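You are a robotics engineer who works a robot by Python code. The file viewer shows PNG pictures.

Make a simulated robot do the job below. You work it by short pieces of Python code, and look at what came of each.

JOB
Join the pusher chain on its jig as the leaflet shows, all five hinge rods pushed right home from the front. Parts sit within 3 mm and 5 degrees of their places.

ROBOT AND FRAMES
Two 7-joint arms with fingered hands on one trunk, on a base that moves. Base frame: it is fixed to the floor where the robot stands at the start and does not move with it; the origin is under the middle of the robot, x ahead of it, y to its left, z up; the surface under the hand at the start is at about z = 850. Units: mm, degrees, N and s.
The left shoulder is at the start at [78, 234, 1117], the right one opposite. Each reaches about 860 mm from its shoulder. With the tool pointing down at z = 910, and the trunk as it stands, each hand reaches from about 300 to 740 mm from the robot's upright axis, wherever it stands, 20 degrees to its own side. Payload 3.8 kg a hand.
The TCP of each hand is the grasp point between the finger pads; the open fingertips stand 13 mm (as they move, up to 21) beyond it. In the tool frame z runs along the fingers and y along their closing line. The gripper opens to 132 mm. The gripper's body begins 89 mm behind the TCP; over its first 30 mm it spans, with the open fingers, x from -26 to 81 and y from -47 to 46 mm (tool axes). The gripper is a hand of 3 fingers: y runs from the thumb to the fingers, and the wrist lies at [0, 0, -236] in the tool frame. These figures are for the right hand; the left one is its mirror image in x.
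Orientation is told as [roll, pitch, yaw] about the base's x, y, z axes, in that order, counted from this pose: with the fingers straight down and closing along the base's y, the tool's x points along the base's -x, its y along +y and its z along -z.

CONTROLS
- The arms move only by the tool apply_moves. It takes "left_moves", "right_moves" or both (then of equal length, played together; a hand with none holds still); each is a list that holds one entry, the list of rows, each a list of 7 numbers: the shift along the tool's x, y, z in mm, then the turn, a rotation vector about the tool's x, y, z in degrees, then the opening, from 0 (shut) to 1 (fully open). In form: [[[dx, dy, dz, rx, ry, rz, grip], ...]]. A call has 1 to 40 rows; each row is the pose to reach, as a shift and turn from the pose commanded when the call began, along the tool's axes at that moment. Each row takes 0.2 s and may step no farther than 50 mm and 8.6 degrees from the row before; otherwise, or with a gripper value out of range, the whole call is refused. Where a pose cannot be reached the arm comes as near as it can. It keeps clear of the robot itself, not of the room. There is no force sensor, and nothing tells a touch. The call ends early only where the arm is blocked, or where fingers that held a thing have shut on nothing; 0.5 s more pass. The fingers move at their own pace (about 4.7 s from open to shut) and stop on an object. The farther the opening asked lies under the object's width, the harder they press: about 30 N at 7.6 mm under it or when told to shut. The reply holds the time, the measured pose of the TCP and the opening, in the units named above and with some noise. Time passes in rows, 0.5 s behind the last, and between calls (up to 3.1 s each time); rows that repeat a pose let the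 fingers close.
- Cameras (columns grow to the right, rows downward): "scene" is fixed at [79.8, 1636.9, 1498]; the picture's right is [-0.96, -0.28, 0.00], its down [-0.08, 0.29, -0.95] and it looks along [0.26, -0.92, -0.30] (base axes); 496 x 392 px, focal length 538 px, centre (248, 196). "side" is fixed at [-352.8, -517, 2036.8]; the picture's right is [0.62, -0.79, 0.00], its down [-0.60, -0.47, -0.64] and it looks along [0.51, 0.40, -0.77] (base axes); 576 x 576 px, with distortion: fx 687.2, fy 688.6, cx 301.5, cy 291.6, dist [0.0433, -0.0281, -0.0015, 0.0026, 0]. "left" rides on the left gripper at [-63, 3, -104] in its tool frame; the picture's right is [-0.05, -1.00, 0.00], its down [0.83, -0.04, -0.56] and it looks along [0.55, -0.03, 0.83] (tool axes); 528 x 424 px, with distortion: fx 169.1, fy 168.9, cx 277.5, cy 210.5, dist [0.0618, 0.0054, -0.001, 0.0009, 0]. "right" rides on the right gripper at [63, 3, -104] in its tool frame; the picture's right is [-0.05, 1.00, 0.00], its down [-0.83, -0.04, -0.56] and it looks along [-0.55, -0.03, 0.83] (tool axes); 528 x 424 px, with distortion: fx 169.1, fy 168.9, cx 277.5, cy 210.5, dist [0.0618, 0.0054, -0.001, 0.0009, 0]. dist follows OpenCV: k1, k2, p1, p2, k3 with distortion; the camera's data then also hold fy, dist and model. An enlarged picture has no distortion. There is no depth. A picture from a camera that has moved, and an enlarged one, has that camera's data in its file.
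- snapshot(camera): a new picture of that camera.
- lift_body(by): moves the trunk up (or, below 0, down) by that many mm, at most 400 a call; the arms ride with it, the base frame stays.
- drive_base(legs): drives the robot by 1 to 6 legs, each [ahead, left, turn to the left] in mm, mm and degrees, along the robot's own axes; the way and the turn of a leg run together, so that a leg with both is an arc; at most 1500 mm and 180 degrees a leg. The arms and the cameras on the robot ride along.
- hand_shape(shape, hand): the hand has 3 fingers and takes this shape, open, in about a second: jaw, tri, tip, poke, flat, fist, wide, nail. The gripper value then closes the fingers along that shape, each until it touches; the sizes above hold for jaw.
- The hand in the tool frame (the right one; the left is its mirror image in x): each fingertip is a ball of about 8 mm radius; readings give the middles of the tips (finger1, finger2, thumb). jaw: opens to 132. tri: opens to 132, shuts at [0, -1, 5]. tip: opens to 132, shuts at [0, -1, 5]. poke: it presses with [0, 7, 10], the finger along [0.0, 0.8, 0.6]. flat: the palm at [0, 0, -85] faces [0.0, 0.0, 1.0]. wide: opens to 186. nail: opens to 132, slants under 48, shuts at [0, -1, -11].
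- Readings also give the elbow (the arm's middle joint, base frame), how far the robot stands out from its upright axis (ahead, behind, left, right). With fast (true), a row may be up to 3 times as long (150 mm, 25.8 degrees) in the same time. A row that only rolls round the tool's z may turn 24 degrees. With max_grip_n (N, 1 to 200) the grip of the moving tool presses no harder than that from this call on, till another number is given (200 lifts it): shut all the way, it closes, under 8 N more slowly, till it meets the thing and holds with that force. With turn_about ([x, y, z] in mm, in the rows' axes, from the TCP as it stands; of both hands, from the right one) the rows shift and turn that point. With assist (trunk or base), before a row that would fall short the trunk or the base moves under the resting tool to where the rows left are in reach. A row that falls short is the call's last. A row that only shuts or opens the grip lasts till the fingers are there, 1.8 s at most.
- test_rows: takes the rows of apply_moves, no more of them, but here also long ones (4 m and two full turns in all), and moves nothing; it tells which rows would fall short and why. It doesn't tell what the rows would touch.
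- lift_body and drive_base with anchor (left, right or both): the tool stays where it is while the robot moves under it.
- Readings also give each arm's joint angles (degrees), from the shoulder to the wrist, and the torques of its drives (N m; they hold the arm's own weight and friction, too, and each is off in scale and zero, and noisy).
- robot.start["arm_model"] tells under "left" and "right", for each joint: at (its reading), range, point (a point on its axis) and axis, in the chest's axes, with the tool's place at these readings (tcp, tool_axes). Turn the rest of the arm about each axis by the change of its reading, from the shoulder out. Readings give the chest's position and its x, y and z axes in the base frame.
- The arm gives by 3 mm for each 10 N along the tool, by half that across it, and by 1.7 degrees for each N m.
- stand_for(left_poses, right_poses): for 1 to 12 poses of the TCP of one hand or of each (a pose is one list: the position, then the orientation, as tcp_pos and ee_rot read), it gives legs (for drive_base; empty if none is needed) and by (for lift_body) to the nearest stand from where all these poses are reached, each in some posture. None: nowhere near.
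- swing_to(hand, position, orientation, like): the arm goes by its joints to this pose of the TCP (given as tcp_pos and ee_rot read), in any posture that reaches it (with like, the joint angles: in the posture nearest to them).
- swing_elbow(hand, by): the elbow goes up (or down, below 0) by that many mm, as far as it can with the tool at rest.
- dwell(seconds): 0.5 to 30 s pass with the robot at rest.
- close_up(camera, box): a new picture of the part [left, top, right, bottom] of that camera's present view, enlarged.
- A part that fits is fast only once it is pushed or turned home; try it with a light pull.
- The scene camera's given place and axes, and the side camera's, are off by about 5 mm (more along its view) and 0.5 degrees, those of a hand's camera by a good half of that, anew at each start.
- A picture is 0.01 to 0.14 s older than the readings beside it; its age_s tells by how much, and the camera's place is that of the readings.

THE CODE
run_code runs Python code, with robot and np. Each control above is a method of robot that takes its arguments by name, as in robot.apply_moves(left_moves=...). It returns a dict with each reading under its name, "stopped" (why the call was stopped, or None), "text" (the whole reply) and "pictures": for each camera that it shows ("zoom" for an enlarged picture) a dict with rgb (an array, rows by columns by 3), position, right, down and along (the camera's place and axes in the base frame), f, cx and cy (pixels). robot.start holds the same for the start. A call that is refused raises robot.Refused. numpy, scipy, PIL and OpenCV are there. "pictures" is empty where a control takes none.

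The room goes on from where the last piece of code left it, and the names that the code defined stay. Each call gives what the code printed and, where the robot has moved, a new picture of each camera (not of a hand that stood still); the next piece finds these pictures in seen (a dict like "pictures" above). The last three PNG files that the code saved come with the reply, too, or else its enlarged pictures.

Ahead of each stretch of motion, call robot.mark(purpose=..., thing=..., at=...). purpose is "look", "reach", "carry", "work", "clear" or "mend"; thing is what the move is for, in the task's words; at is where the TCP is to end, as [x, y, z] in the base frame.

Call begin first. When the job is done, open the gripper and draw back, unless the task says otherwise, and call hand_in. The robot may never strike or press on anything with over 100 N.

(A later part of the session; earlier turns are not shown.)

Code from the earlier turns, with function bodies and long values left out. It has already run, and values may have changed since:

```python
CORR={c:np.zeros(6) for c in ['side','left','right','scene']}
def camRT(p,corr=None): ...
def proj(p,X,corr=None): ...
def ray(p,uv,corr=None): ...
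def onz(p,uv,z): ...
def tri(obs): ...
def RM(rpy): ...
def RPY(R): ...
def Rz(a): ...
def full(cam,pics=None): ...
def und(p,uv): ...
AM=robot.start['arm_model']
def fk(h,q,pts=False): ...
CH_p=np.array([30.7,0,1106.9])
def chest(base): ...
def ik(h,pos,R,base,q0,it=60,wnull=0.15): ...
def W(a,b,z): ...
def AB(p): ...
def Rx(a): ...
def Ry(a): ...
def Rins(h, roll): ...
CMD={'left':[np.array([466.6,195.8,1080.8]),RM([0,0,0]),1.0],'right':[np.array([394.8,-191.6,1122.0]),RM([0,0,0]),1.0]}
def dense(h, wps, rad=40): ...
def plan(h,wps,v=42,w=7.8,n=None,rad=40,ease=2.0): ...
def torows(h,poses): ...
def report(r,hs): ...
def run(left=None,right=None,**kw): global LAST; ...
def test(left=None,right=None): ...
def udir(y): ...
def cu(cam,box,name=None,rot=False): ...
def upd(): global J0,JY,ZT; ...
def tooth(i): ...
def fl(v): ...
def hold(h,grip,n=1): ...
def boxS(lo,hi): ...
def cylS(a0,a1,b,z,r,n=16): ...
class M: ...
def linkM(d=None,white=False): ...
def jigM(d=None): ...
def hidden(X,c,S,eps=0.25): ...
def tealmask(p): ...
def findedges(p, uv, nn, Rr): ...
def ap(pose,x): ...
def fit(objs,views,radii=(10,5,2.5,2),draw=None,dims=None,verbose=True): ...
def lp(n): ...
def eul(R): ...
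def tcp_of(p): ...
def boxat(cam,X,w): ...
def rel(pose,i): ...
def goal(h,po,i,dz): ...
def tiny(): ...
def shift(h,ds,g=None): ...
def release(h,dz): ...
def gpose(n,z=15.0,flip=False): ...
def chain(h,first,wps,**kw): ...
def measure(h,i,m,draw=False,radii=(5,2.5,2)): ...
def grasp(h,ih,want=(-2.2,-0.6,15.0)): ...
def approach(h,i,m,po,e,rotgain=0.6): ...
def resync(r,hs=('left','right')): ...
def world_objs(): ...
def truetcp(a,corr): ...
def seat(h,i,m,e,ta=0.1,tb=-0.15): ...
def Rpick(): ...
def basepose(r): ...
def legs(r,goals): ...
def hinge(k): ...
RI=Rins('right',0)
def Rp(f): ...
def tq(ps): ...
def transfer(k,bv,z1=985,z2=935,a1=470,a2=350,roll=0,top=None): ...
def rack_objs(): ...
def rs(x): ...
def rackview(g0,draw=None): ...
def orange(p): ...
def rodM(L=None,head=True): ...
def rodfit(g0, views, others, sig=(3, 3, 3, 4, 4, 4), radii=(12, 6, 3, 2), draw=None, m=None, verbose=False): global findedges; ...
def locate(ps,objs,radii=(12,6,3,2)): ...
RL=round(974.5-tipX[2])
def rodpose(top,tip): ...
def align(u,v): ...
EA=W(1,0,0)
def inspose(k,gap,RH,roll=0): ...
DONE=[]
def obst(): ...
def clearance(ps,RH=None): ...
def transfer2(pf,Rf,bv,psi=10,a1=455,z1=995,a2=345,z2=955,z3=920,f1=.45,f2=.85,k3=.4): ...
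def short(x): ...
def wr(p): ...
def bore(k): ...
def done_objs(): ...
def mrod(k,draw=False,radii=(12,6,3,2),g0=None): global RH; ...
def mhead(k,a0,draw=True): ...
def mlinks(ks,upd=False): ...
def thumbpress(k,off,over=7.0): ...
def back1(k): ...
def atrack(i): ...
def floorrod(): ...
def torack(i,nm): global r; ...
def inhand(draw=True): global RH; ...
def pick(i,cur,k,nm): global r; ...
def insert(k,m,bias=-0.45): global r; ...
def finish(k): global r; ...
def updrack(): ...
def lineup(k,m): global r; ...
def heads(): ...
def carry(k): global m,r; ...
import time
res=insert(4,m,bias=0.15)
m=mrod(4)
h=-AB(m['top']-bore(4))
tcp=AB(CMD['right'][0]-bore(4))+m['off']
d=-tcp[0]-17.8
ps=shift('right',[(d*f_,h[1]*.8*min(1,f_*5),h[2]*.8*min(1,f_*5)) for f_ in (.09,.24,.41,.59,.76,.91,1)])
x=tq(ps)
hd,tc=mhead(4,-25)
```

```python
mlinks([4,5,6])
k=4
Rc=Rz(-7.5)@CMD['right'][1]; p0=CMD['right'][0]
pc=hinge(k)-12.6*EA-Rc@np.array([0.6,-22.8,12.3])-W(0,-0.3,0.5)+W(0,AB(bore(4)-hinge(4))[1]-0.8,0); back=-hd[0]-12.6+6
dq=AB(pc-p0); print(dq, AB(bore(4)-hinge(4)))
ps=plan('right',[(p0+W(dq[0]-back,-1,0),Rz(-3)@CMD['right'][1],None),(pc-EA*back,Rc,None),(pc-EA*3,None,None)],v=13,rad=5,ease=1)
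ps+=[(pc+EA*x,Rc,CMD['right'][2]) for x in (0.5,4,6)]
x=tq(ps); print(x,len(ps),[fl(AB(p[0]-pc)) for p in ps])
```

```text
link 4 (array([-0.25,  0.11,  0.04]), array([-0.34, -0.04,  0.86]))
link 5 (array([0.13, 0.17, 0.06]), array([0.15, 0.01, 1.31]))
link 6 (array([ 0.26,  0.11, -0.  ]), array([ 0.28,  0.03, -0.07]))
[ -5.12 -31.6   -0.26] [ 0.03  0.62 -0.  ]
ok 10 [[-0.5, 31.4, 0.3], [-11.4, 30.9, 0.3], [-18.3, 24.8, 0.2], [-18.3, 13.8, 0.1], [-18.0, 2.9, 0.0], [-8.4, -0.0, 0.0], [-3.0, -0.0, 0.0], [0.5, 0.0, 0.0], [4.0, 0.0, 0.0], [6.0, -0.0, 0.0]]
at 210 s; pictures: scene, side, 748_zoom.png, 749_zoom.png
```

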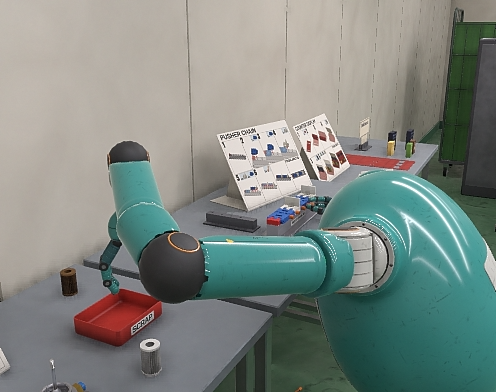

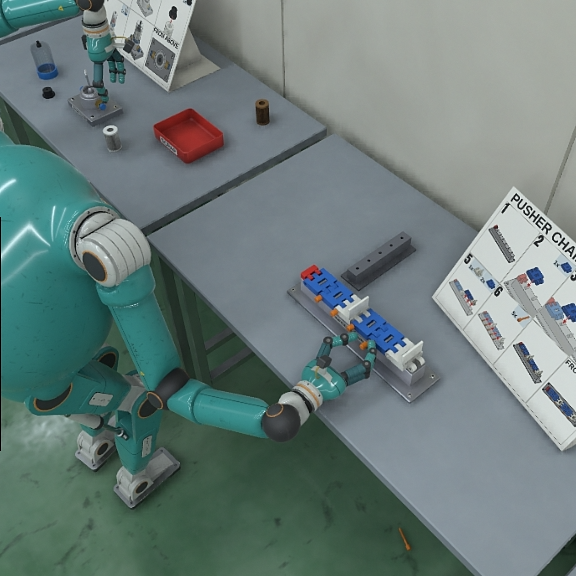

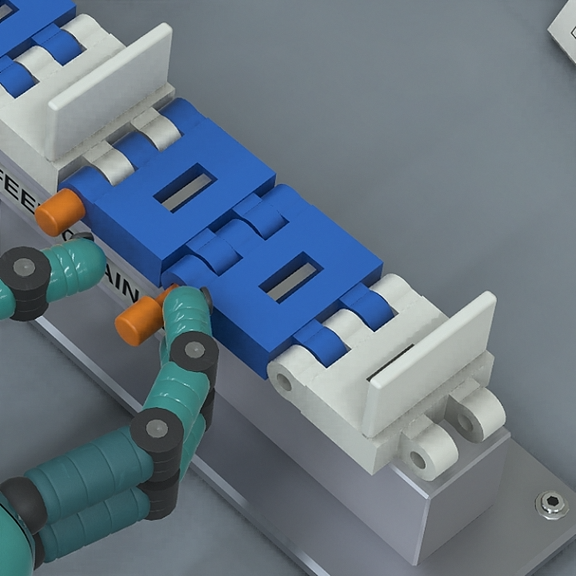

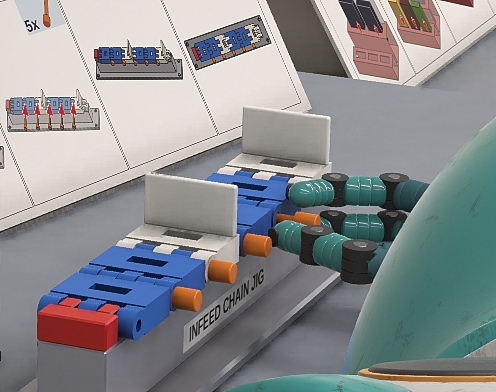

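```python
robot.mark(purpose='work',thing='hinge rod in hinge 4',at=fl(pc))
r=run(right=ps); mhead(4,-12.3); DONE.append(4); mlinks([3,4,5,6]); heads()
```

```text
t 212.6 stopped: None chest [101.8, 556.4, 1106.8]
right cmd [ 348.25 -126.58  907.61] [178.58  89.1  -11.25] read [342.7, -124.5, 908.0] [173.6, 89.0, -15.8] open 22.5
  tips [[11.7, 19.4, 4.9], [-11.6, 18.4, 4.9], [0.1, -20.1, 3.9]] q [15.3, 17.4, 89.8, 100.1, 93.0, -74.8, 26.6] tq [3.81, 8.67, -2.81, 3.98, -0.07, 1.26, -0.02] elb [86.0, 190.3, 799.2]
head top [-13.92   0.05  -0.04] in tool [  0.49 -24.23  11.75] tcp-cmd [-6.52 -0.96  0.62] tcp [-25.   -24.49  -0.67]
link 3 (array([-0.04,  0.06, -0.04]), array([ 0.22, -0.01, -0.29]))
link 4 (array([ 0.24, -0.14,  0.09]), array([-0.21, -0.18,  0.1 ]))
link 5 (array([ 0.22,  0.05, -0.02]), array([ 0.04, -0.08, -1.84]))
link 6 (array([ 0.11,  0.  , -0.09]), array([ 0.24, -0.04,  0.3 ]))
head 1 from link face [-13.1   -0.2   -0.41] from nominal -12.91 [0.06 0.05 0.07]
head 2 from link face [-13.32   0.14  -0.41] from nominal -13.09 [0.07 0.06 0.08]
head 3 from link face [-14.39  -0.48  -0.49] from nominal -13.47 [0.06 0.06 0.07]
head 4 from link face [-11.26   0.1   -0.34] from nominal -11.23 [0.23 0.07 0.08]
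at 213 s; pictures: scene, right, side, b.png
```

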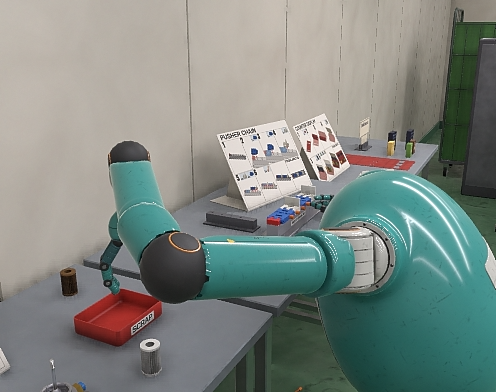

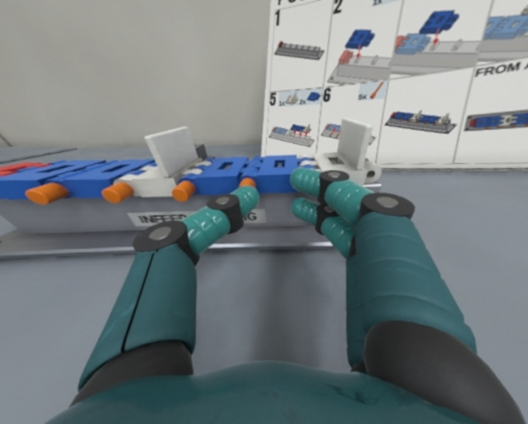

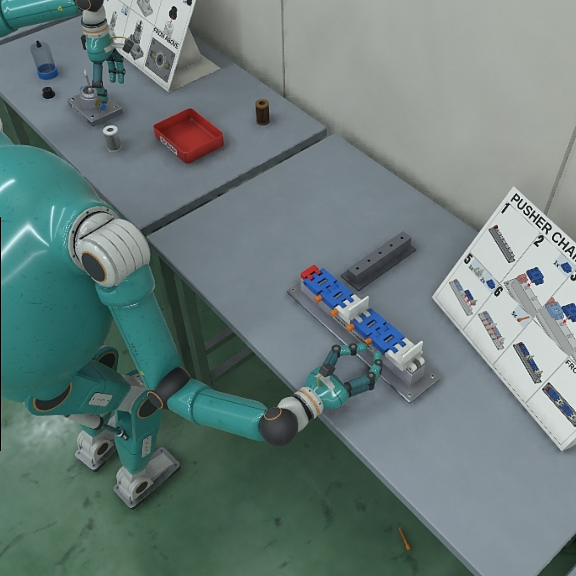

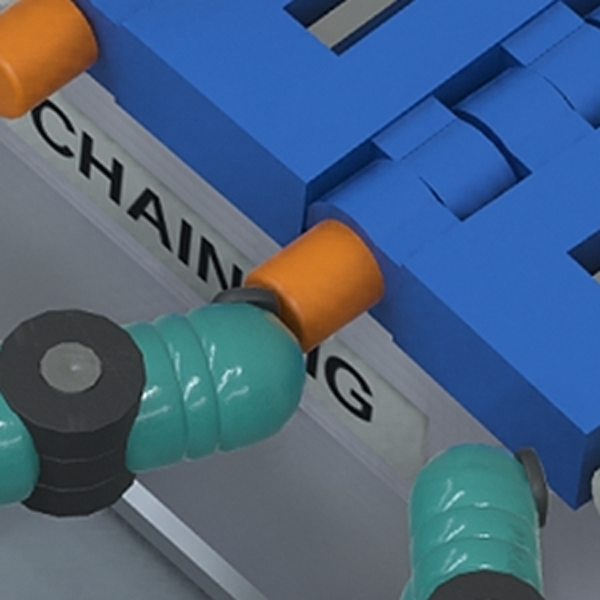

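```python
print(r['text'])
print(CORR.keys(), {k:np.round(v,2) for k,v in CORR.items()})
am=robot.start['arm_model']; 
for j in am['left']['joints'] if 'joints' in am['left'] else am['left'].items(): print(j)
print({k:v for k,v in am['left'].items() if k!='joints'})
print(CH_p)
X=floorrod()
s=cu('side',boxat('side',X,90),'a'); c=cu('scene',[240,270,390,392],'b'); c2=cu('scene',[330,90,496,260],'c')
```

```text
time: 212.6
left_tcp_pos: [531.0, 816.4, 1030.9]
left_ee_rot: [0.0, -0.1, -62.0]
left_opening: 66.7
left_shape: jaw
left_fingertips: [[-12.1, 41.6, 5.1], [12.4, 41.3, 5.2], [-0.6, -43.5, 3.9]]
left_joint angles: [105.7, 83.2, -56.5, 109.6, -72.5, 104.1, -95.4]
left_joint torques: [12.18, 4.92, 4.24, -0.53, 0.07, -0.2, 0.23]
left_elbow: [352.7, 1037.7, 1186.0]
right_tcp_pos: [342.7, -124.5, 908.0]
right_ee_rot: [173.6, 89.0, -15.8]
right_opening: 22.5
right_shape: jaw
right_fingertips: [[11.7, 19.4, 4.9], [-11.6, 18.4, 4.9], [0.1, -20.1, 3.9]]
right_joint angles: [15.3, 17.4, 89.8, 100.1, 93.0, -74.8, 26.6]
right_joint torques: [3.81, 8.67, -2.81, 3.98, -0.07, 1.26, -0.02]
right_elbow: [86.0, 190.3, 799.2]
right joints allow a turn about the tool's z of: [140.0, -190.0]
trunk travel left (down, up): [-406.0, 76.0]
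robot x, y, heading: [75.0, 554.9, -1.9]
stands out: [523.0, 280.0, 558.0, 726.0]
chest position: [101.8, 556.4, 1106.8]
chest axes: [[0.9202, -0.0295, -0.3902], [0.0318, 0.9995, -0.0005], [0.3901, -0.0119, 0.9207]]
dict_keys(['side', 'left', 'right', 'scene']) {'side': array([-2.04, -0.68,  3.31,  0.01, -0.4 ,  0.02]), 'left': array([-0.43, -1.03, -2.32,  0.35, -0.1 ,  0.06]), 'right': array([ 1.33,  1.67,  4.8 , -0.16, -0.3 ,  0.26]), 'scene': array([ 2.18,  5.26, -2.95,  0.06, -0.13,  0.13])}
('at', [116.16, 69.47, -57.67, 101.27, -70.74, 110.06, -26.42])
('range', [[-66.0, 170.0], [-23.0, 147.0], [-147.0, 147.0], [2.0, 144.0], [-164.0, 164.0], [-115.0, 115.0], [-172.0, 172.0]])
('point', [[20.0, 173.9, 0.0], [38.3, 234.2, 28.1], [91.4, 299.6, 75.6], [226.1, 430.8, 203.9], [267.9, 366.1, 267.3], [318.5, 195.9, 364.4], [340.1, 195.9, 313.8]])
('axis', [[0.0, -0.9553, -0.2955], [-0.4409, -0.2652, 0.8575], [-0.5491, -0.676, -0.4915], [0.7523, -0.1435, -0.643], [-0.2498, 0.841, -0.48], [0.8237, 0.4452, 0.3512], [-0.3925, 0.0004, 0.9198]])
('slides', [False, False, False, False, False, False, False])
('tcp', [411.2, 195.8, 147.0])
('tool_axes', [[-0.9198, -0.0003, -0.3925], [-0.0001, 1.0, -0.0005], [0.3925, -0.0004, -0.9198]])
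{'at': [116.16, 69.47, -57.67, 101.27, -70.74, 110.06, -26.42], 'range': [[-66.0, 170.0], [-23.0, 147.0], [-147.0, 147.0], [2.0, 144.0], [-164.0, 164.0], [-115.0, 115.0], [-172.0, 172.0]], 'point': [[20.0, 173.9, 0.0], [38.3, 234.2, 28.1], [91.4, 299.6, 75.6], [226.1, 430.8, 203.9], [267.9, 366.1, 267.3], [318.5, 195.9, 364.4], [340.1, 195.9, 313.8]], 'axis': [[0.0, -0.9553, -0.2955], [-0.4409, -0.2652, 0.8575], [-0.5491, -0.676, -0.4915], [0.7523, -0.1435, -0.643], [-0.2498, 0.841, -0.48], [0.8237, 0.4452, 0.3512], [-0.3925, 0.0004, 0.9198]], 'slides': [False, False, False, False, False, False, False], 'tcp': [411.2, 195.8, 147.0], 'tool_axes': [[-0.9198, -0.0003, -0.3925], [-0.0001, 1.0, -0.0005], [0.3925, -0.0004, -0.9198]]}
[  30.7    0.  1106.9]
floor rod [ 461.75 -194.03    5.  ] 57
at 213 s; pictures: a.png, b.png, c.png
```

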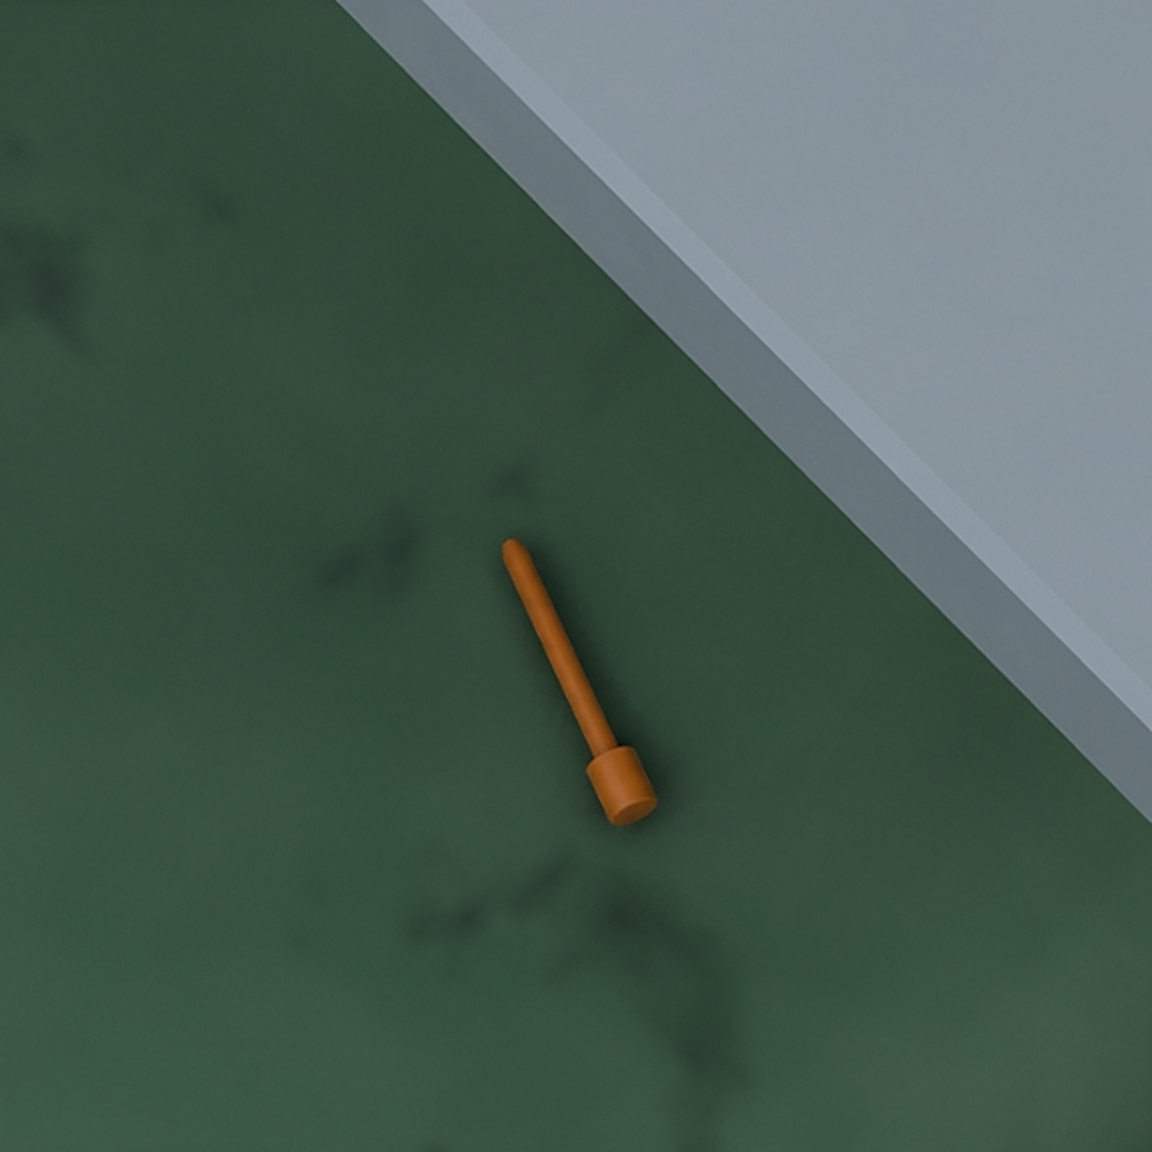

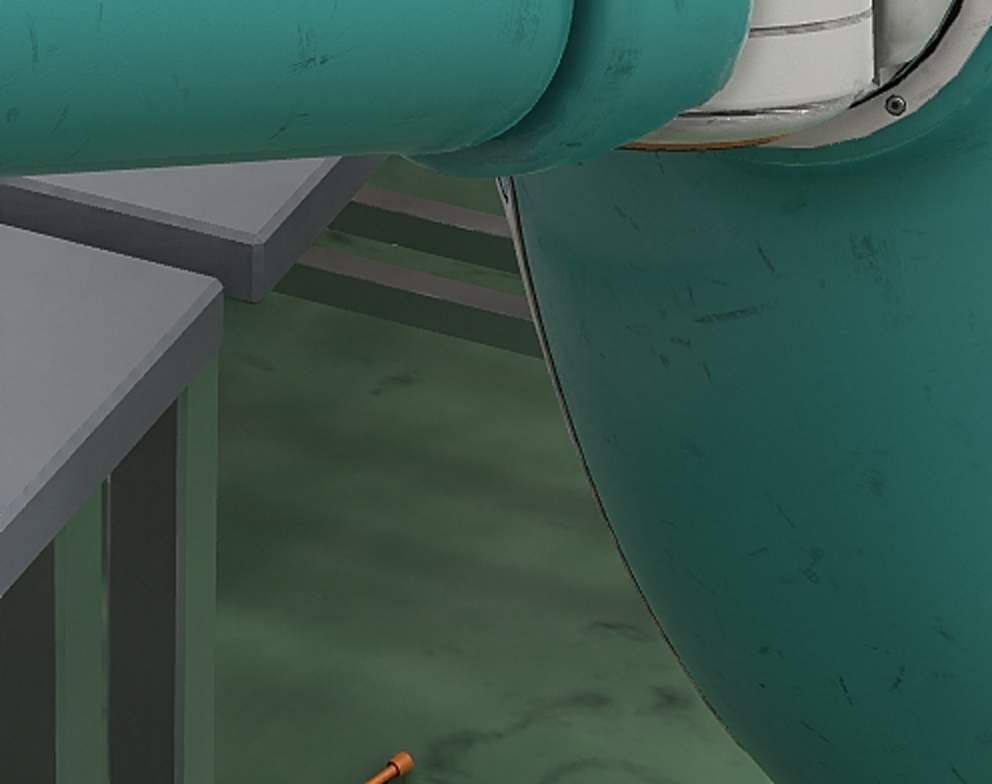

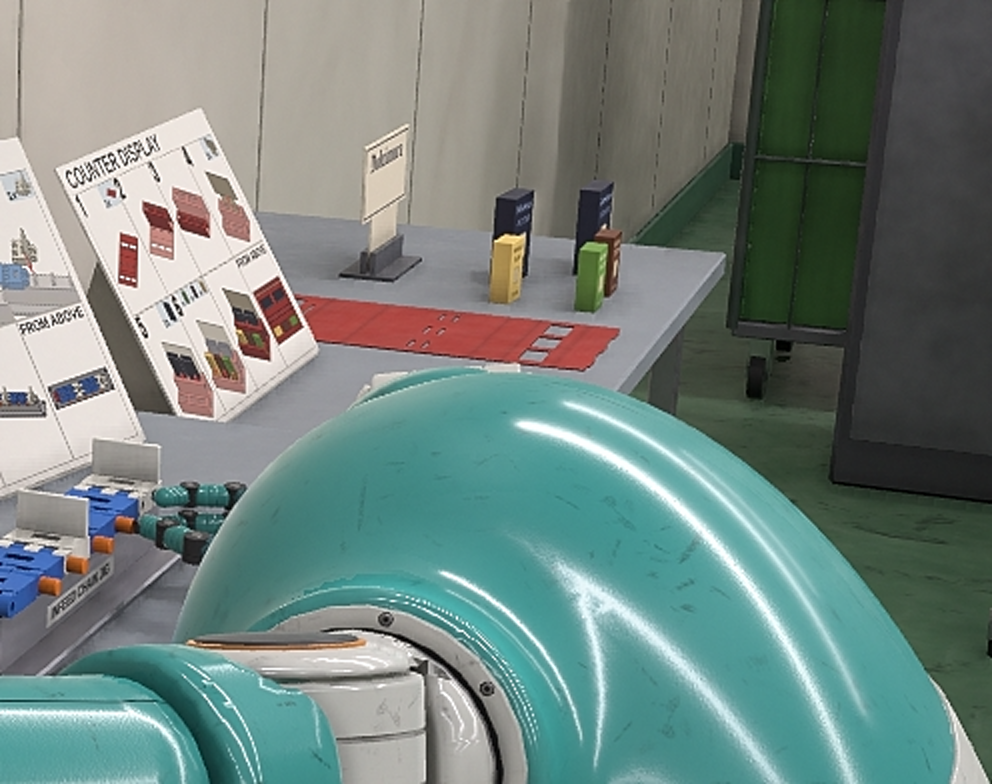

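```python
top=onz(s,(630,812),6.3); tip=onz(s,(510,540),2.6); print(AB(top),AB(tip),np.linalg.norm(top-tip))
s=cu('side',boxat('side',X,60)); c=cu('scene',[275,353,325,392])
f=rodfit(rodpose(top,tip),[s,c],[],sig=(3,3,3,3,3,3),radii=(8,4,2)); t_,R_=f['poses'][0]; print('2 cams',AB(t_),AB(t_+R_[:,0]*RL))
f=rodfit(rodpose(top,tip),[s],[],sig=(3,3,.01,.1,.1,3),radii=(8,4,2)); FT,FR=f['poses'][0]; FD=FR[:,0]; print('side',AB(FT),AB(FT+FD*RL),np.degrees(np.arctan2(FD[1],FD[0])),FT)
b0,h0=basepose(r); print(b0,h0)
t0=time.time()
for y in (640,600,560,500,400,300,200,100,0,-100):
    row=''
    for x in range(-200,750,50):
        P=b0+Rz(h0)@np.array([x,y,12.])
        z=robot.stand_for(left_poses=[[*fl(P),0,0,h0+0]])
        row+=' %4s'%('%d'%z['by'] if z.get('legs')==[] else '.')
    print('%5d'%y,row)
    if time.time()-t0>100: break
print(z,time.time()-t0)
```

```text
[ 451.33 -217.39    6.3 ] [ 477.25 -154.64    2.6 ] 67.99109848294201
2 cams [ 450.68 -218.81   10.32] [ 475.52 -155.67    5.83]
side [ 452.03 -218.2     6.3 ] [ 476.7  -154.94    2.57] 57.758532008393956 [ 402.43 -299.99    6.3 ]
[ 71.12 557.38  -0.  ] -1.836173462173045
  640     .    .    .    .    .    .    .    .    .    .    .    .    .    .    .    .    .    .    .
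  600     .    .    .    .    .    .    .    .    .    .    .    .    .    .    .    .    .    .    .
  560     .    .    .    .    .    .    .    .    .    .    .    .    .    .    .    .    .    .    .
  500     .    .    .    .    .    .    .    .    .    .    .    .    .    .    .    .    .    .    .
  400     .    .    .    .    . -400 -400 -400 -400 -400 -400    .    .    .    .    .    .    .    .
  300     .    .    .    .    .    .    .    . -400 -400 -400 -400 -400    .    .    .    .    .    .
  200     .    .    .    .    .    .    .    .    .    . -400 -400 -400    .    .    .    .    .    .
  100     .    .    .    .    .    .    .    .    .    . -400 -400 -400    .    .    .    .    .    .
    0     .    .    .    .    .    .    .    .    .    .    .    .    .    .    .    .    .    .    .
 -100     .    .    .    .    .    .    .    .    .    .    .    .    .    .    .    .    .    .    .
{'stopped': None, 'text': 'legs: None\nby: None', 'legs': None, 'by': None, 'pictures': {}} 33.130226373672485
at 213 s; pictures: scene, side, 772_zoom.png, 773_zoom.png
```

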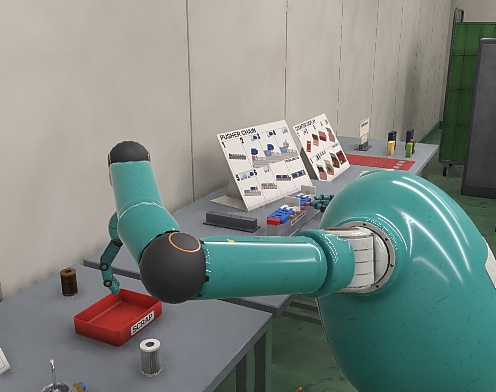

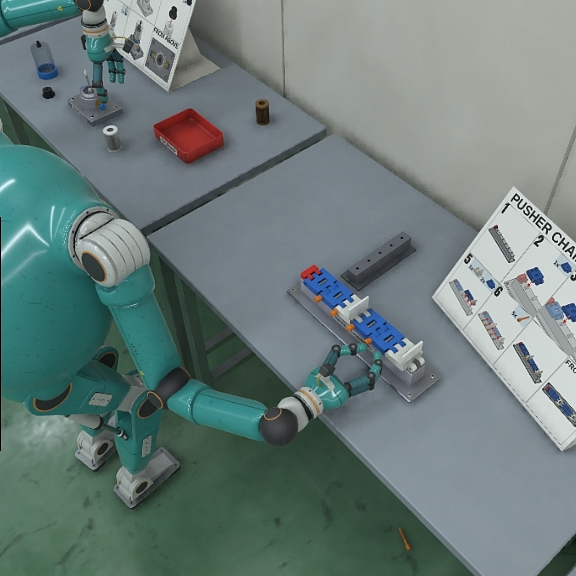

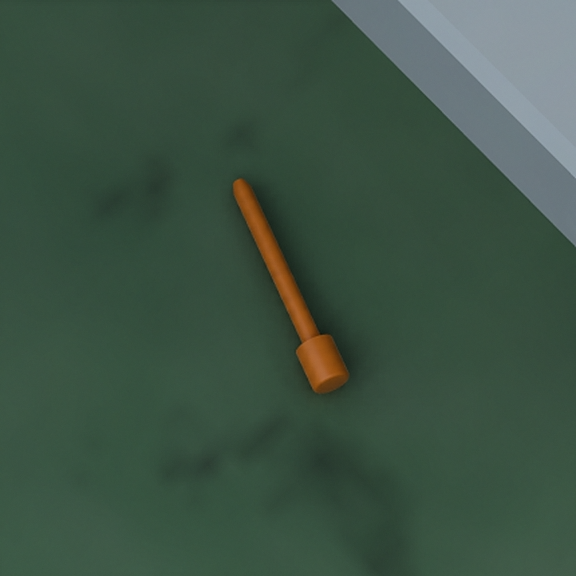

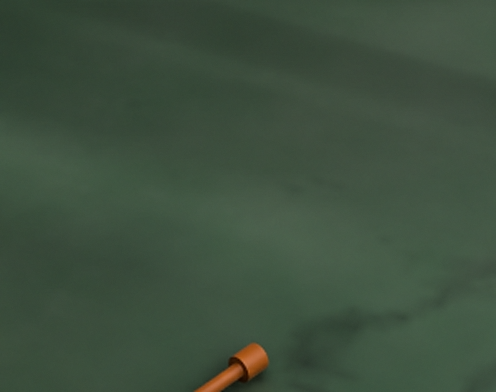

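```python
b0=np.array([75.,554.9,0]); 
def okf(P,rpy=(0,0,0)):
    z=robot.stand_for(left_poses=[[*fl(b0+Rz(h0)@np.array(P,float)),rpy[0],rpy[1],h0+rpy[2]]]); return z['legs']==[],z['by']
def bis(p_in,p_out,n=6,rpy=(0,0,0)):
    p_in=np.array(p_in,float);p_out=np.array(p_out,float); by=None
    for i in range(n):
        mid=(p_in+p_out)/2; o,b_=okf(mid,rpy)
        if o: p_in=mid; by=b_
        else: p_out=mid
    return (p_in+p_out)/2,by
t0=time.time(); BD=[]
for z_ in (12,100,200,300):
    for ang in (-15,15,50,90,115):
        d=np.array([np.cos(np.radians(ang)),np.sin(np.radians(ang)),0]); c_=np.array([180,220,z_])
        p,by=bis(c_+d*190,c_+d*640,7); BD.append((p,by)); print(z_,ang,p,by)
print(time.time()-t0)
P=np.array([p for p,by in BD if by==-400])+[0,0,236]
A=np.c_[2*P,np.ones(len(P))]; x=np.linalg.lstsq(A,(P**2).sum(1),rcond=None)[0]; C=x[:3]; Rr=np.sqrt(x[3]+C@C); print('centre',C,'R',Rr,np.linalg.norm(P-C,axis=1)-Rr)
pts=np.array(AM['left']['point']); print('upper',np.linalg.norm(pts[3]-pts[1]),'fore',np.linalg.norm(pts[5]-pts[3]))
for q4 in (2,10,20,30,40,50): 
    q=np.array(AM['left']['at']); q[3]=q4; _,_,Pp,_=fk('left',q,True); print(q4,np.linalg.norm(Pp[5]-Pp[1]))
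```

```text
12 -15 [409.37 158.54  12.  ] -400.0
12 15 [419.56 284.19  12.  ] -400.0
12 50 [330.38 399.21  12.  ] -400.0
12 90 [180.   464.49  12.  ] -400.0
12 115 [ 75.19 444.77  12.  ] -400.0
100 -15 [521.43 128.51 100.  ] -400.0
100 15 [531.62 314.22 100.  ] -400.0
100 50 [411.73 496.17 100.  ] -400.0
100 90 [180.   587.54 100.  ] -400.0
100 115 [ 23.19 556.29 100.  ] -400.0
200 -15 [596.14 108.5  200.  ] -400.0
200 15 [592.74 330.59 200.  ] -400.0
200 50 [463.71 558.11 200.  ] -400.0
200 90 [180.  668.4 200. ] -400.0
200 115 [ -9.5  626.39 200.  ] -400.0
300 -15 [640.29  96.67 300.  ] -400.0
300 15 [640.29 343.33 300.  ] -400.0
300 50 [493.08 593.12 300.  ] -400.0
300 90 [180.   710.59 300.  ] -400.0
300 115 [-27.33 664.62 300.  ] -400.0
28.9814875125885
centre [174.43 227.44 694.99] R 508.59012787554866 [ 1.06  4.35 -4.98 -2.6  -1.75  0.4   5.21 -1.25 -0.09  1.21  0.39 -5.9   1.4   2.83  1.38  0.72 -2.9   1.84  0.07 -1.53]
upper 323.7684975410672 fore 299.1254251981934
2 621.0159418679633
10 622.8744199183568
20 620.9371714784191
30 614.281721116905
40 602.958968715712
50 587.0555347111514
at 213 s; pictures: scene, side
```

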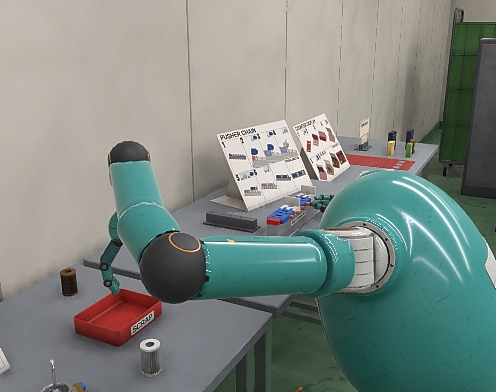

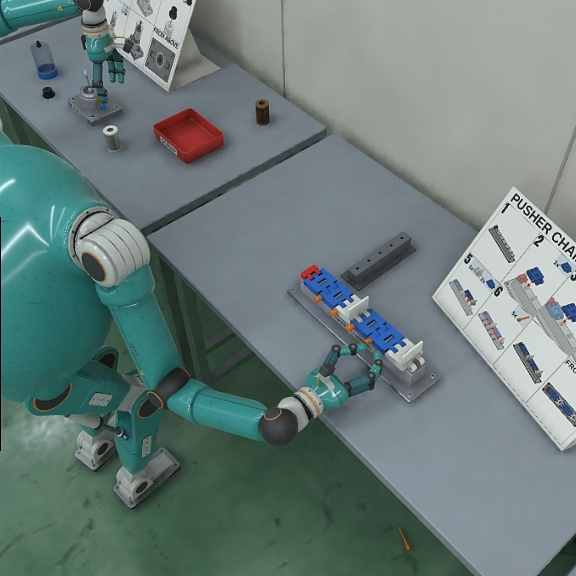

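```python
BU=[]
for el,ang in ((20,0),(20,50),(20,100),(50,0),(50,90),(75,45)):
    d=np.array([np.cos(np.radians(ang))*np.cos(np.radians(el)),np.sin(np.radians(ang))*np.cos(np.radians(el)),np.sin(np.radians(el))]); c_=np.array([70,230,1190])+[236,0,0]
    p,by=bis(c_+d*400,c_+d*700,6,rpy=(0,-90,0)); BU.append(p-[236,0,0]); print(el,ang,p-[236,0,0],by,np.linalg.norm(p-c_))
for P in ([180,450,12],[180,520,12],[180,560,12],[180,600,12],[180,640,12],[400,500,12],[500,300,12],[560,230,12]):
    z=robot.test_rows(left_moves=[torows('left',[(b0+Rz(h0)@np.array(P,float),RM([0,0,h0]),.5)])]); print(P,z['text'][:600])
```

```text
20 0 [ 531.77  230.   1358.07] 0.0 491.40625000000006
20 50 [ 361.16  576.99 1354.86] 0.0 482.0312500000001
20 100 [  -8.66  676.08 1354.86] 0.0 482.0312500000001
50 0 [ 364.78  230.   1541.3 ] 0.0 458.59375000000006
50 90 [  70.    518.75 1534.12] 0.0 449.21875000000006
75 45 [ 165.08  325.08 1691.83] 0.0 519.5312500000001
[180, 450, 12] left hand would fall short: row 1 (row 1: the arm is stretched; short by 291.0 mm and 17.0 degrees; the last pose is in reach with the trunk moved by -300.0 mm; with assist the robot looks for a place from which the rows are in reach)
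left fingertips at the last pose, as now bent (base frame): [[283.0, 1043.0, 8.0], [259.0, 1044.0, 8.0], [268.0, 959.0, 8.0]]
[180, 520, 12] left hand would fall short: row 1 (row 1: the arm is stretched; short by 311.0 mm and 17.0 degrees; the last pose is in reach with the trunk moved by -350.0 mm; with assist the robot looks for a place from which the rows are in reach)
left fingertips at the last pose, as now bent (base frame): [[285.0, 1113.0, 8.0], [261.0, 1114.0, 8.0], [270.0, 1029.0, 9.0]]
[180, 560, 12] left hand would fall short: row 1 (row 1: the arm is stretched; short by 325.0 mm and 18.0 degrees; the last pose is in reach with the trunk moved by -400.0 mm; with assist the robot looks for a place from which the rows are in reach)
left fingertips at the last pose, as now bent (base frame): [[286.0, 1153.0, 8.0], [262.0, 1154.0, 8.0], [271.0, 1069.0, 9.0]]
[180, 600, 12] left hand would fall short: row 1 (row 1: the arm is stretched; short by 342.0 mm and 18.0 degrees; the last pose is in reach with the trunk moved by -400.0 mm; with assist the robot looks for a place from which the rows are in reach)
left fingertips at the last pose, as now bent (base frame): [[288.0, 1193.0, 8.0], [264.0, 1194.0, 8.0], [273.0, 1109.0, 9.0]]
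[180, 640, 12] left hand would fall short: row 1 (row 1: the arm is stretched; short by 360.0 mm and 19.0 degrees; the last pose is in reach with the trunk moved by -400.0 mm; with assist the robot looks for a place from which the rows are in reach)
left fingertips at the last pose, as now bent (base frame): [[289.0, 1233.0, 8.0], [265.0, 1234.0, 8.0], [274.0, 1148.0, 9.0]]
[400, 500, 12] left hand would fall short: row 1 (row 1: the arm is stretched; short by 377.0 mm and 22.0 degrees; the last pose is in reach with the trunk moved by -400.0 mm; with assist the robot looks for a place from which the rows are in reach)
left fingertips at the last pose, as now bent (base frame): [[504.0, 1086.0, 8.0], [480.0, 1087.0, 8.0], [489.0, 1001.0, 8.0]]
[500, 300, 12] left hand would fall short: row 1 (row 1: the arm is stretched; short by 388.0 mm and 23.0 degrees; the last pose is in reach with the trunk moved by -400.0 mm; with assist the robot looks for a place from which the rows are in reach)
left fingertips at the last pose, as now bent (base frame): [[598.0, 883.0, 7.0], [574.0, 884.0, 7.0], [583.0, 798.0, 8.0]]
[560, 230, 12] left hand would fall short: row 1 (row 1: the arm is stretched; short by 422.0 mm and 25.0 degrees; the last pose is in reach with the trunk moved by -400.0 mm; with assist the robot looks for a place from which the rows are in reach)
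left fingertips at the last pose, as now bent (base frame): [[655.0, 811.0, 7.0], [631.0, 812.0, 7.0], [640.0, 726.0, 8.0]]
at 213 s; pictures: scene, side
```

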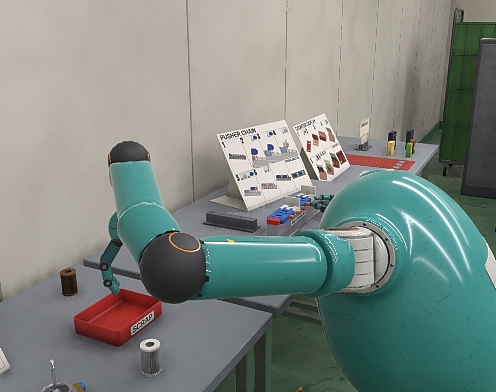

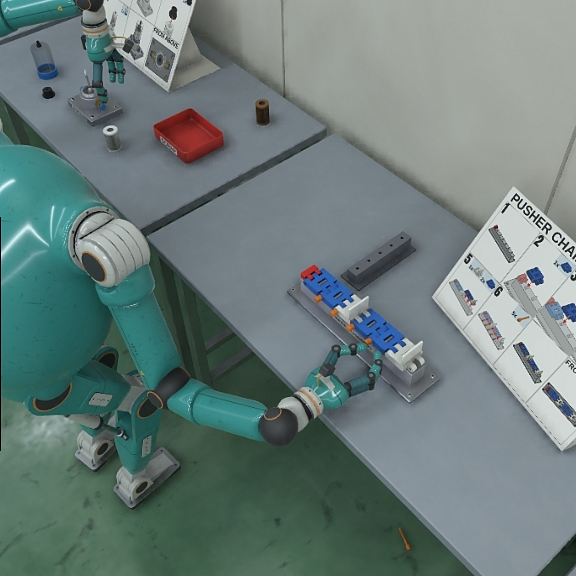

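```python
import re
def byf(P,yaw=0):
    z=robot.test_rows(left_moves=[torows('left',[(b0+Rz(h0)@np.array(P,float),RM([0,0,h0+yaw]),.5)])])['text']
    mm=re.search(r'in reach with the trunk moved by (-?[\d.]+) mm',z); return float(mm.group(1)) if mm else -999
def bis2(p_in,p_out,lim,n=7):
    p_in=np.array(p_in,float);p_out=np.array(p_out,float)
    for i in range(n):
        mid=(p_in+p_out)/2
        if byf(mid)>=lim: p_in=mid
        else: p_out=mid
    return (p_in+p_out)/2
t0=time.time(); SH={}
for lim,zs in ((-400,(12,150)),(-300,(60,200)),(-200,(160,300))):
    B2=[]
    for z_ in zs:
        for ang in (0,50,100):
            d=np.array([np.cos(np.radians(ang)),np.sin(np.radians(ang)),0]); c_=np.array([170,230,z_])
            B2.append(bis2(c_+d*220,c_+d*620,lim))
        if time.time()-t0>100: break
    P=np.array(B2)+[0,0,236]
    from scipy.optimize import least_squares
    so=least_squares(lambda x:np.linalg.norm(P-x,axis=1)-621,[170,230,700]); SH[lim]=so.x; print(lim,np.array(B2).round(0).tolist(),so.x,so.fun.round(0),time.time()-t0)
    if time.time()-t0>100: break
```

```text
-400 [[604.0, 230.0, 12.0], [455.0, 570.0, 12.0], [91.0, 679.0, 12.0], [713.0, 230.0, 150.0], [521.0, 649.0, 150.0], [72.0, 784.0, 150.0]] [162.76 241.6  682.97] [-1. -3.  0.  5. -3.  4.] 18.097362995147705
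-300 [[448.0, 230.0, 60.0], [359.0, 455.0, 60.0], [113.0, 553.0, 60.0], [601.0, 230.0, 200.0], [457.0, 572.0, 200.0], [86.0, 704.0, 200.0]] [116.47 220.25 820.63] [-0.  3.  0. -2.  2. -3.] 33.21772599220276
-200 [[395.0, 230.0, 160.0], [333.0, 424.0, 160.0], [116.0, 534.0, 160.0], [560.0, 230.0, 300.0], [439.0, 551.0, 300.0], [88.0, 697.0, 300.0]] [ 87.25 225.09 934.37] [-1.  3.  1. -3.  2. -3.] 46.732115030288696
at 213 s; pictures: scene, side
```

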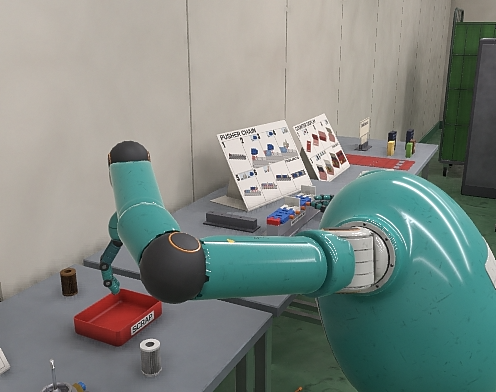

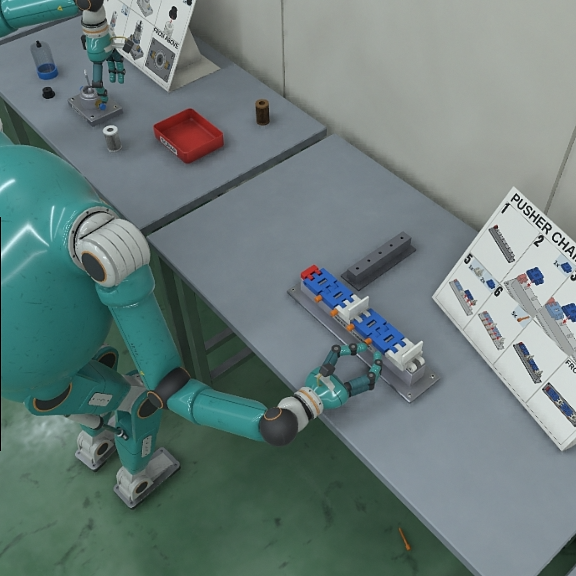

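```python
def BP(r):
    x,y,h=r['robot x, y, heading']; return np.array([x,y,0.]),h
def body(P,bp=None):
    b,h=bp or BP(r); return b+Rz(h)@np.array(P,float)
def tobody(P,bp=None):
    b,h=bp or BP(r); return Rz(-h)@(np.array(P,float)-b)
p0,Rc,_=CMD['right']; print(tobody(p0))
pe=body([215,-580,925])
ps=plan('right',[(p0-EA*45,None,None),(pe,Rz(-6)@Rc,None)],v=30,rad=25)
x=tq(ps); print(x,len(ps),AB(pe))
if x=='ok':
    robot.mark(purpose='clear',thing='hinge rod in hinge 4',at=fl(pe))
    r=run(right=ps); mlinks([1,2,3],upd=True); mlinks([4,5,6],upd=True); heads()
    s=cu('side',boxat('side',hinge(3)+EA*15,125),'a')
```

```text
[ 295.69 -672.04  907.61]
ok 7 [271.79  20.02 925.  ]
t 214.6 stopped: None chest [103.1, 555.4, 1108.5]
right cmd [270.65 -31.91 925.  ] [178.58  89.1  -17.25] read [271.4, -29.5, 926.0] [-176.2, 89.3, -12.1] open 22.6
  tips [[11.7, 19.4, 4.9], [-11.6, 18.4, 4.9], [0.1, -20.1, 3.9]] q [10.9, -2.4, 98.3, 125.6, 96.3, -75.1, 34.3] tq [-2.29, 3.5, 1.07, 3.97, 0.84, 0.31, -0.01] elb [44.3, 302.7, 784.2]
link 1 (array([-0.08, -0.11,  0.01]), array([-0.  ,  0.03, -0.36]))
link 2 (array([ 0.02, -0.04,  0.  ]), array([ 0.03, -0.01, -0.37]))
link 3 (array([-0.04,  0.09, -0.01]), array([ 0.18, -0.02, -0.32]))
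link 4 (array([ 0.22, -0.09,  0.1 ]), array([-0.33, -0.11, -0.04]))
link 5 (array([0.12, 0.19, 0.05]), array([ 0.08, -0.03, -1.57]))
link 6 (array([ 0.07,  0.13, -0.01]), array([ 0.17, -0.  ,  0.27]))
head 1 from link face [-13.08  -0.2   -0.42] from nominal -12.9 [0.06 0.05 0.07]
head 2 from link face [-13.19   0.    -0.43] from nominal -13.09 [0.07 0.06 0.08]
head 3 from link face [-13.67  -0.16  -0.42] from nominal -13.45 [0.06 0.06 0.07]
head 4 from link face [-12.78   0.22  -0.26] from nominal -11.97 [0.07 0.05 0.08]
at 215 s; pictures: scene, right, side, a.png
```

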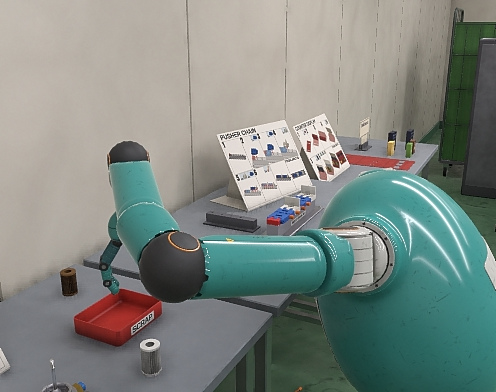

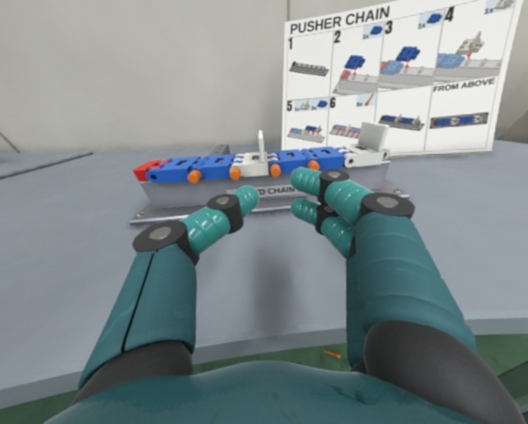

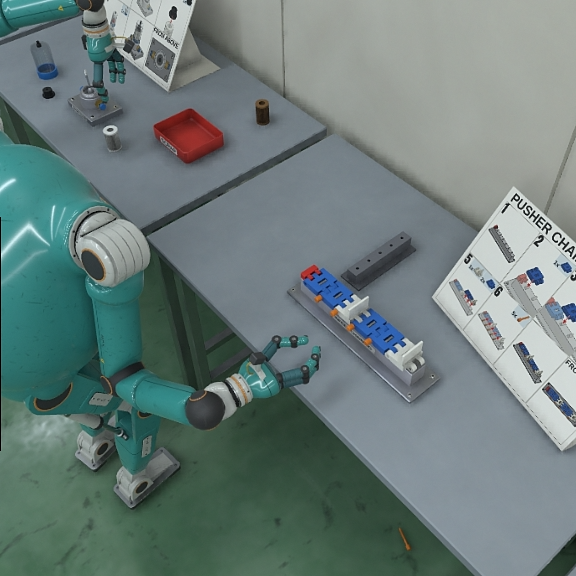

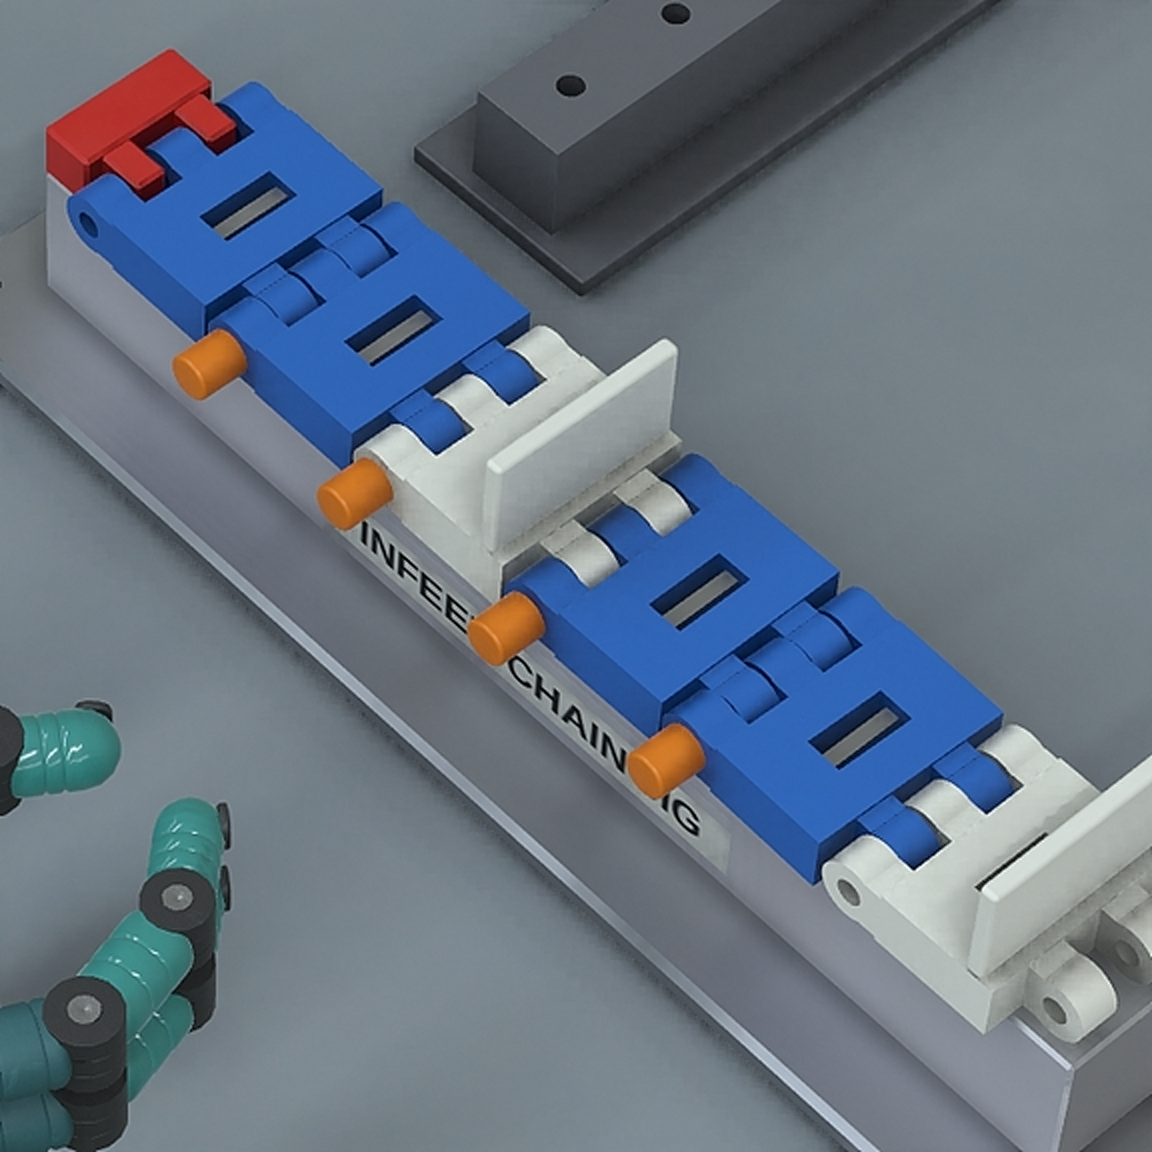

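```python
HD=-28.
GP=FT+FD*20; print('grip point',GP,AB(GP))
sh=AB(Rz(HD)@np.array([165,234,0.])); ST=(AB(GP)[0]-385-sh[0],AB(GP)[1]+15-sh[1],HD); print('stand',ST)
STP=(W(ST[0],ST[1],0),HD); print('grip in body',tobody(GP,STP),'hinge5 in body',tobody(hinge(5),STP))
bb,hh=BP(r); ry=57.76-HD
Y=lambda y:RM([0,0,hh+y])
wps=[(body([290,520,1020]),Y(-10),None),(body([140,600,900]),Y(30),None),(body([150,440,540]),Y(ry),None)]
ps=plan('left',wps,v=42,rad=120); test(left=ps)
q=r['left_joint angles']
for p,R_,g in ps[::2]+[ps[-1]]:
    q,e,mg,el=ik('left',p,R_,(bb[0],bb[1],hh),q,it=20); print(AB(p).round(0),q.round(0),round(e,1),round(mg),'elbow',AB(el).round(0),tobody(el).round(0))
```

```text
grip point [ 413.08 -283.1     5.2 ] [ 459.29 -199.59    5.2 ]
stand (np.float64(-152.111142396409), np.float64(-359.87482179505116), -28.0)
grip in body [537.45 332.64   5.2 ] hinge5 in body [432.3  419.92 908.89]
23 rows: left hand would fall short: row 11, 12, 13, 14, 15, 16, 17 (row 11: joint 2 at its end (1 is at the shoulder); short by 27.0 mm and 5.0 degrees; another posture of the arm reaches the last pose; with assist the robot looks for a place from which the rows are in reach)
left fingertips at the last pose, as now bent (base frame): [[199.0, 1007.0, 536.0], [197.0, 984.0, 536.0], [283.0, 986.0, 536.0]]
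[ 361.  910. 1030.] [112.  88. -65. 112. -70. 100. -96.] 0.0 15 elbow [ 130. 1090. 1204.] [ 243.  499. 1204.]
[ 312.  964. 1028.] [110. 102. -67. 117. -68.  98. -92.] 0.0 17 elbow [  55. 1109. 1210.] [ 172.  530. 1210.]
[ 256. 1026. 1025.] [103. 117. -65. 119. -66.  96. -91.] 0.0 19 elbow [ -29. 1108. 1218.] [  89.  542. 1218.]
[ 197. 1084. 1014.] [ 95. 131. -66. 119. -64.  90. -92.] 0.0 16 elbow [-102. 1082. 1238.] [  13.  527. 1238.]
[ 136. 1127.  988.] [ 92. 143. -75. 119. -65.  82. -92.] 0.0 4 elbow [-152. 1049. 1252.] [ -42.  502. 1252.]
[  75. 1151.  945.] [ 88. 147. -87. 120. -66.  72. -88.] 24.3 0 elbow [-167. 1033. 1260.] [ -59.  489. 1260.]
[  35. 1154.  886.] [ 74. 147. -96. 123. -64.  52. -81.] 29.1 0 elbow [-148. 1026. 1288.] [ -42.  479. 1288.]
[  22. 1133.  807.] [  59.  141. -101.  127.  -68.   29.  -62.] 0.0 6 elbow [-104. 1042. 1298.] [   4.  488. 1298.]
[  29. 1100.  730.] [  39.  127.  -91.  129. -103.   13.  -11.] 0.0 15 elbow [ -39. 1087. 1258.] [  76.  523. 1258.]
[  37. 1067.  654.] [  43.  111.  -98.  126. -145.   19.   44.] 0.0 18 elbow [ -19. 1121. 1179.] [ 100.  553. 1179.]
[  44. 1034.  578.] [  26.   95.  -80.  119. -154.   27.   64.] 0.0 10 elbow [ -15. 1131. 1091.] [ 106.  562. 1091.]
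[  48. 1017.  540.] [  14.   86.  -65.  114. -150.   32.   62.] 0.0 14 elbow [ -39. 1125. 1041.] [  81.  560. 1041.]
[  48. 1017.  540.] [   7.   84.  -55.  113. -147.   35.   56.] 0.0 17 elbow [ -59. 1122. 1036.] [  61.  560. 1036.]
at 215 s; pictures: scene, side
```

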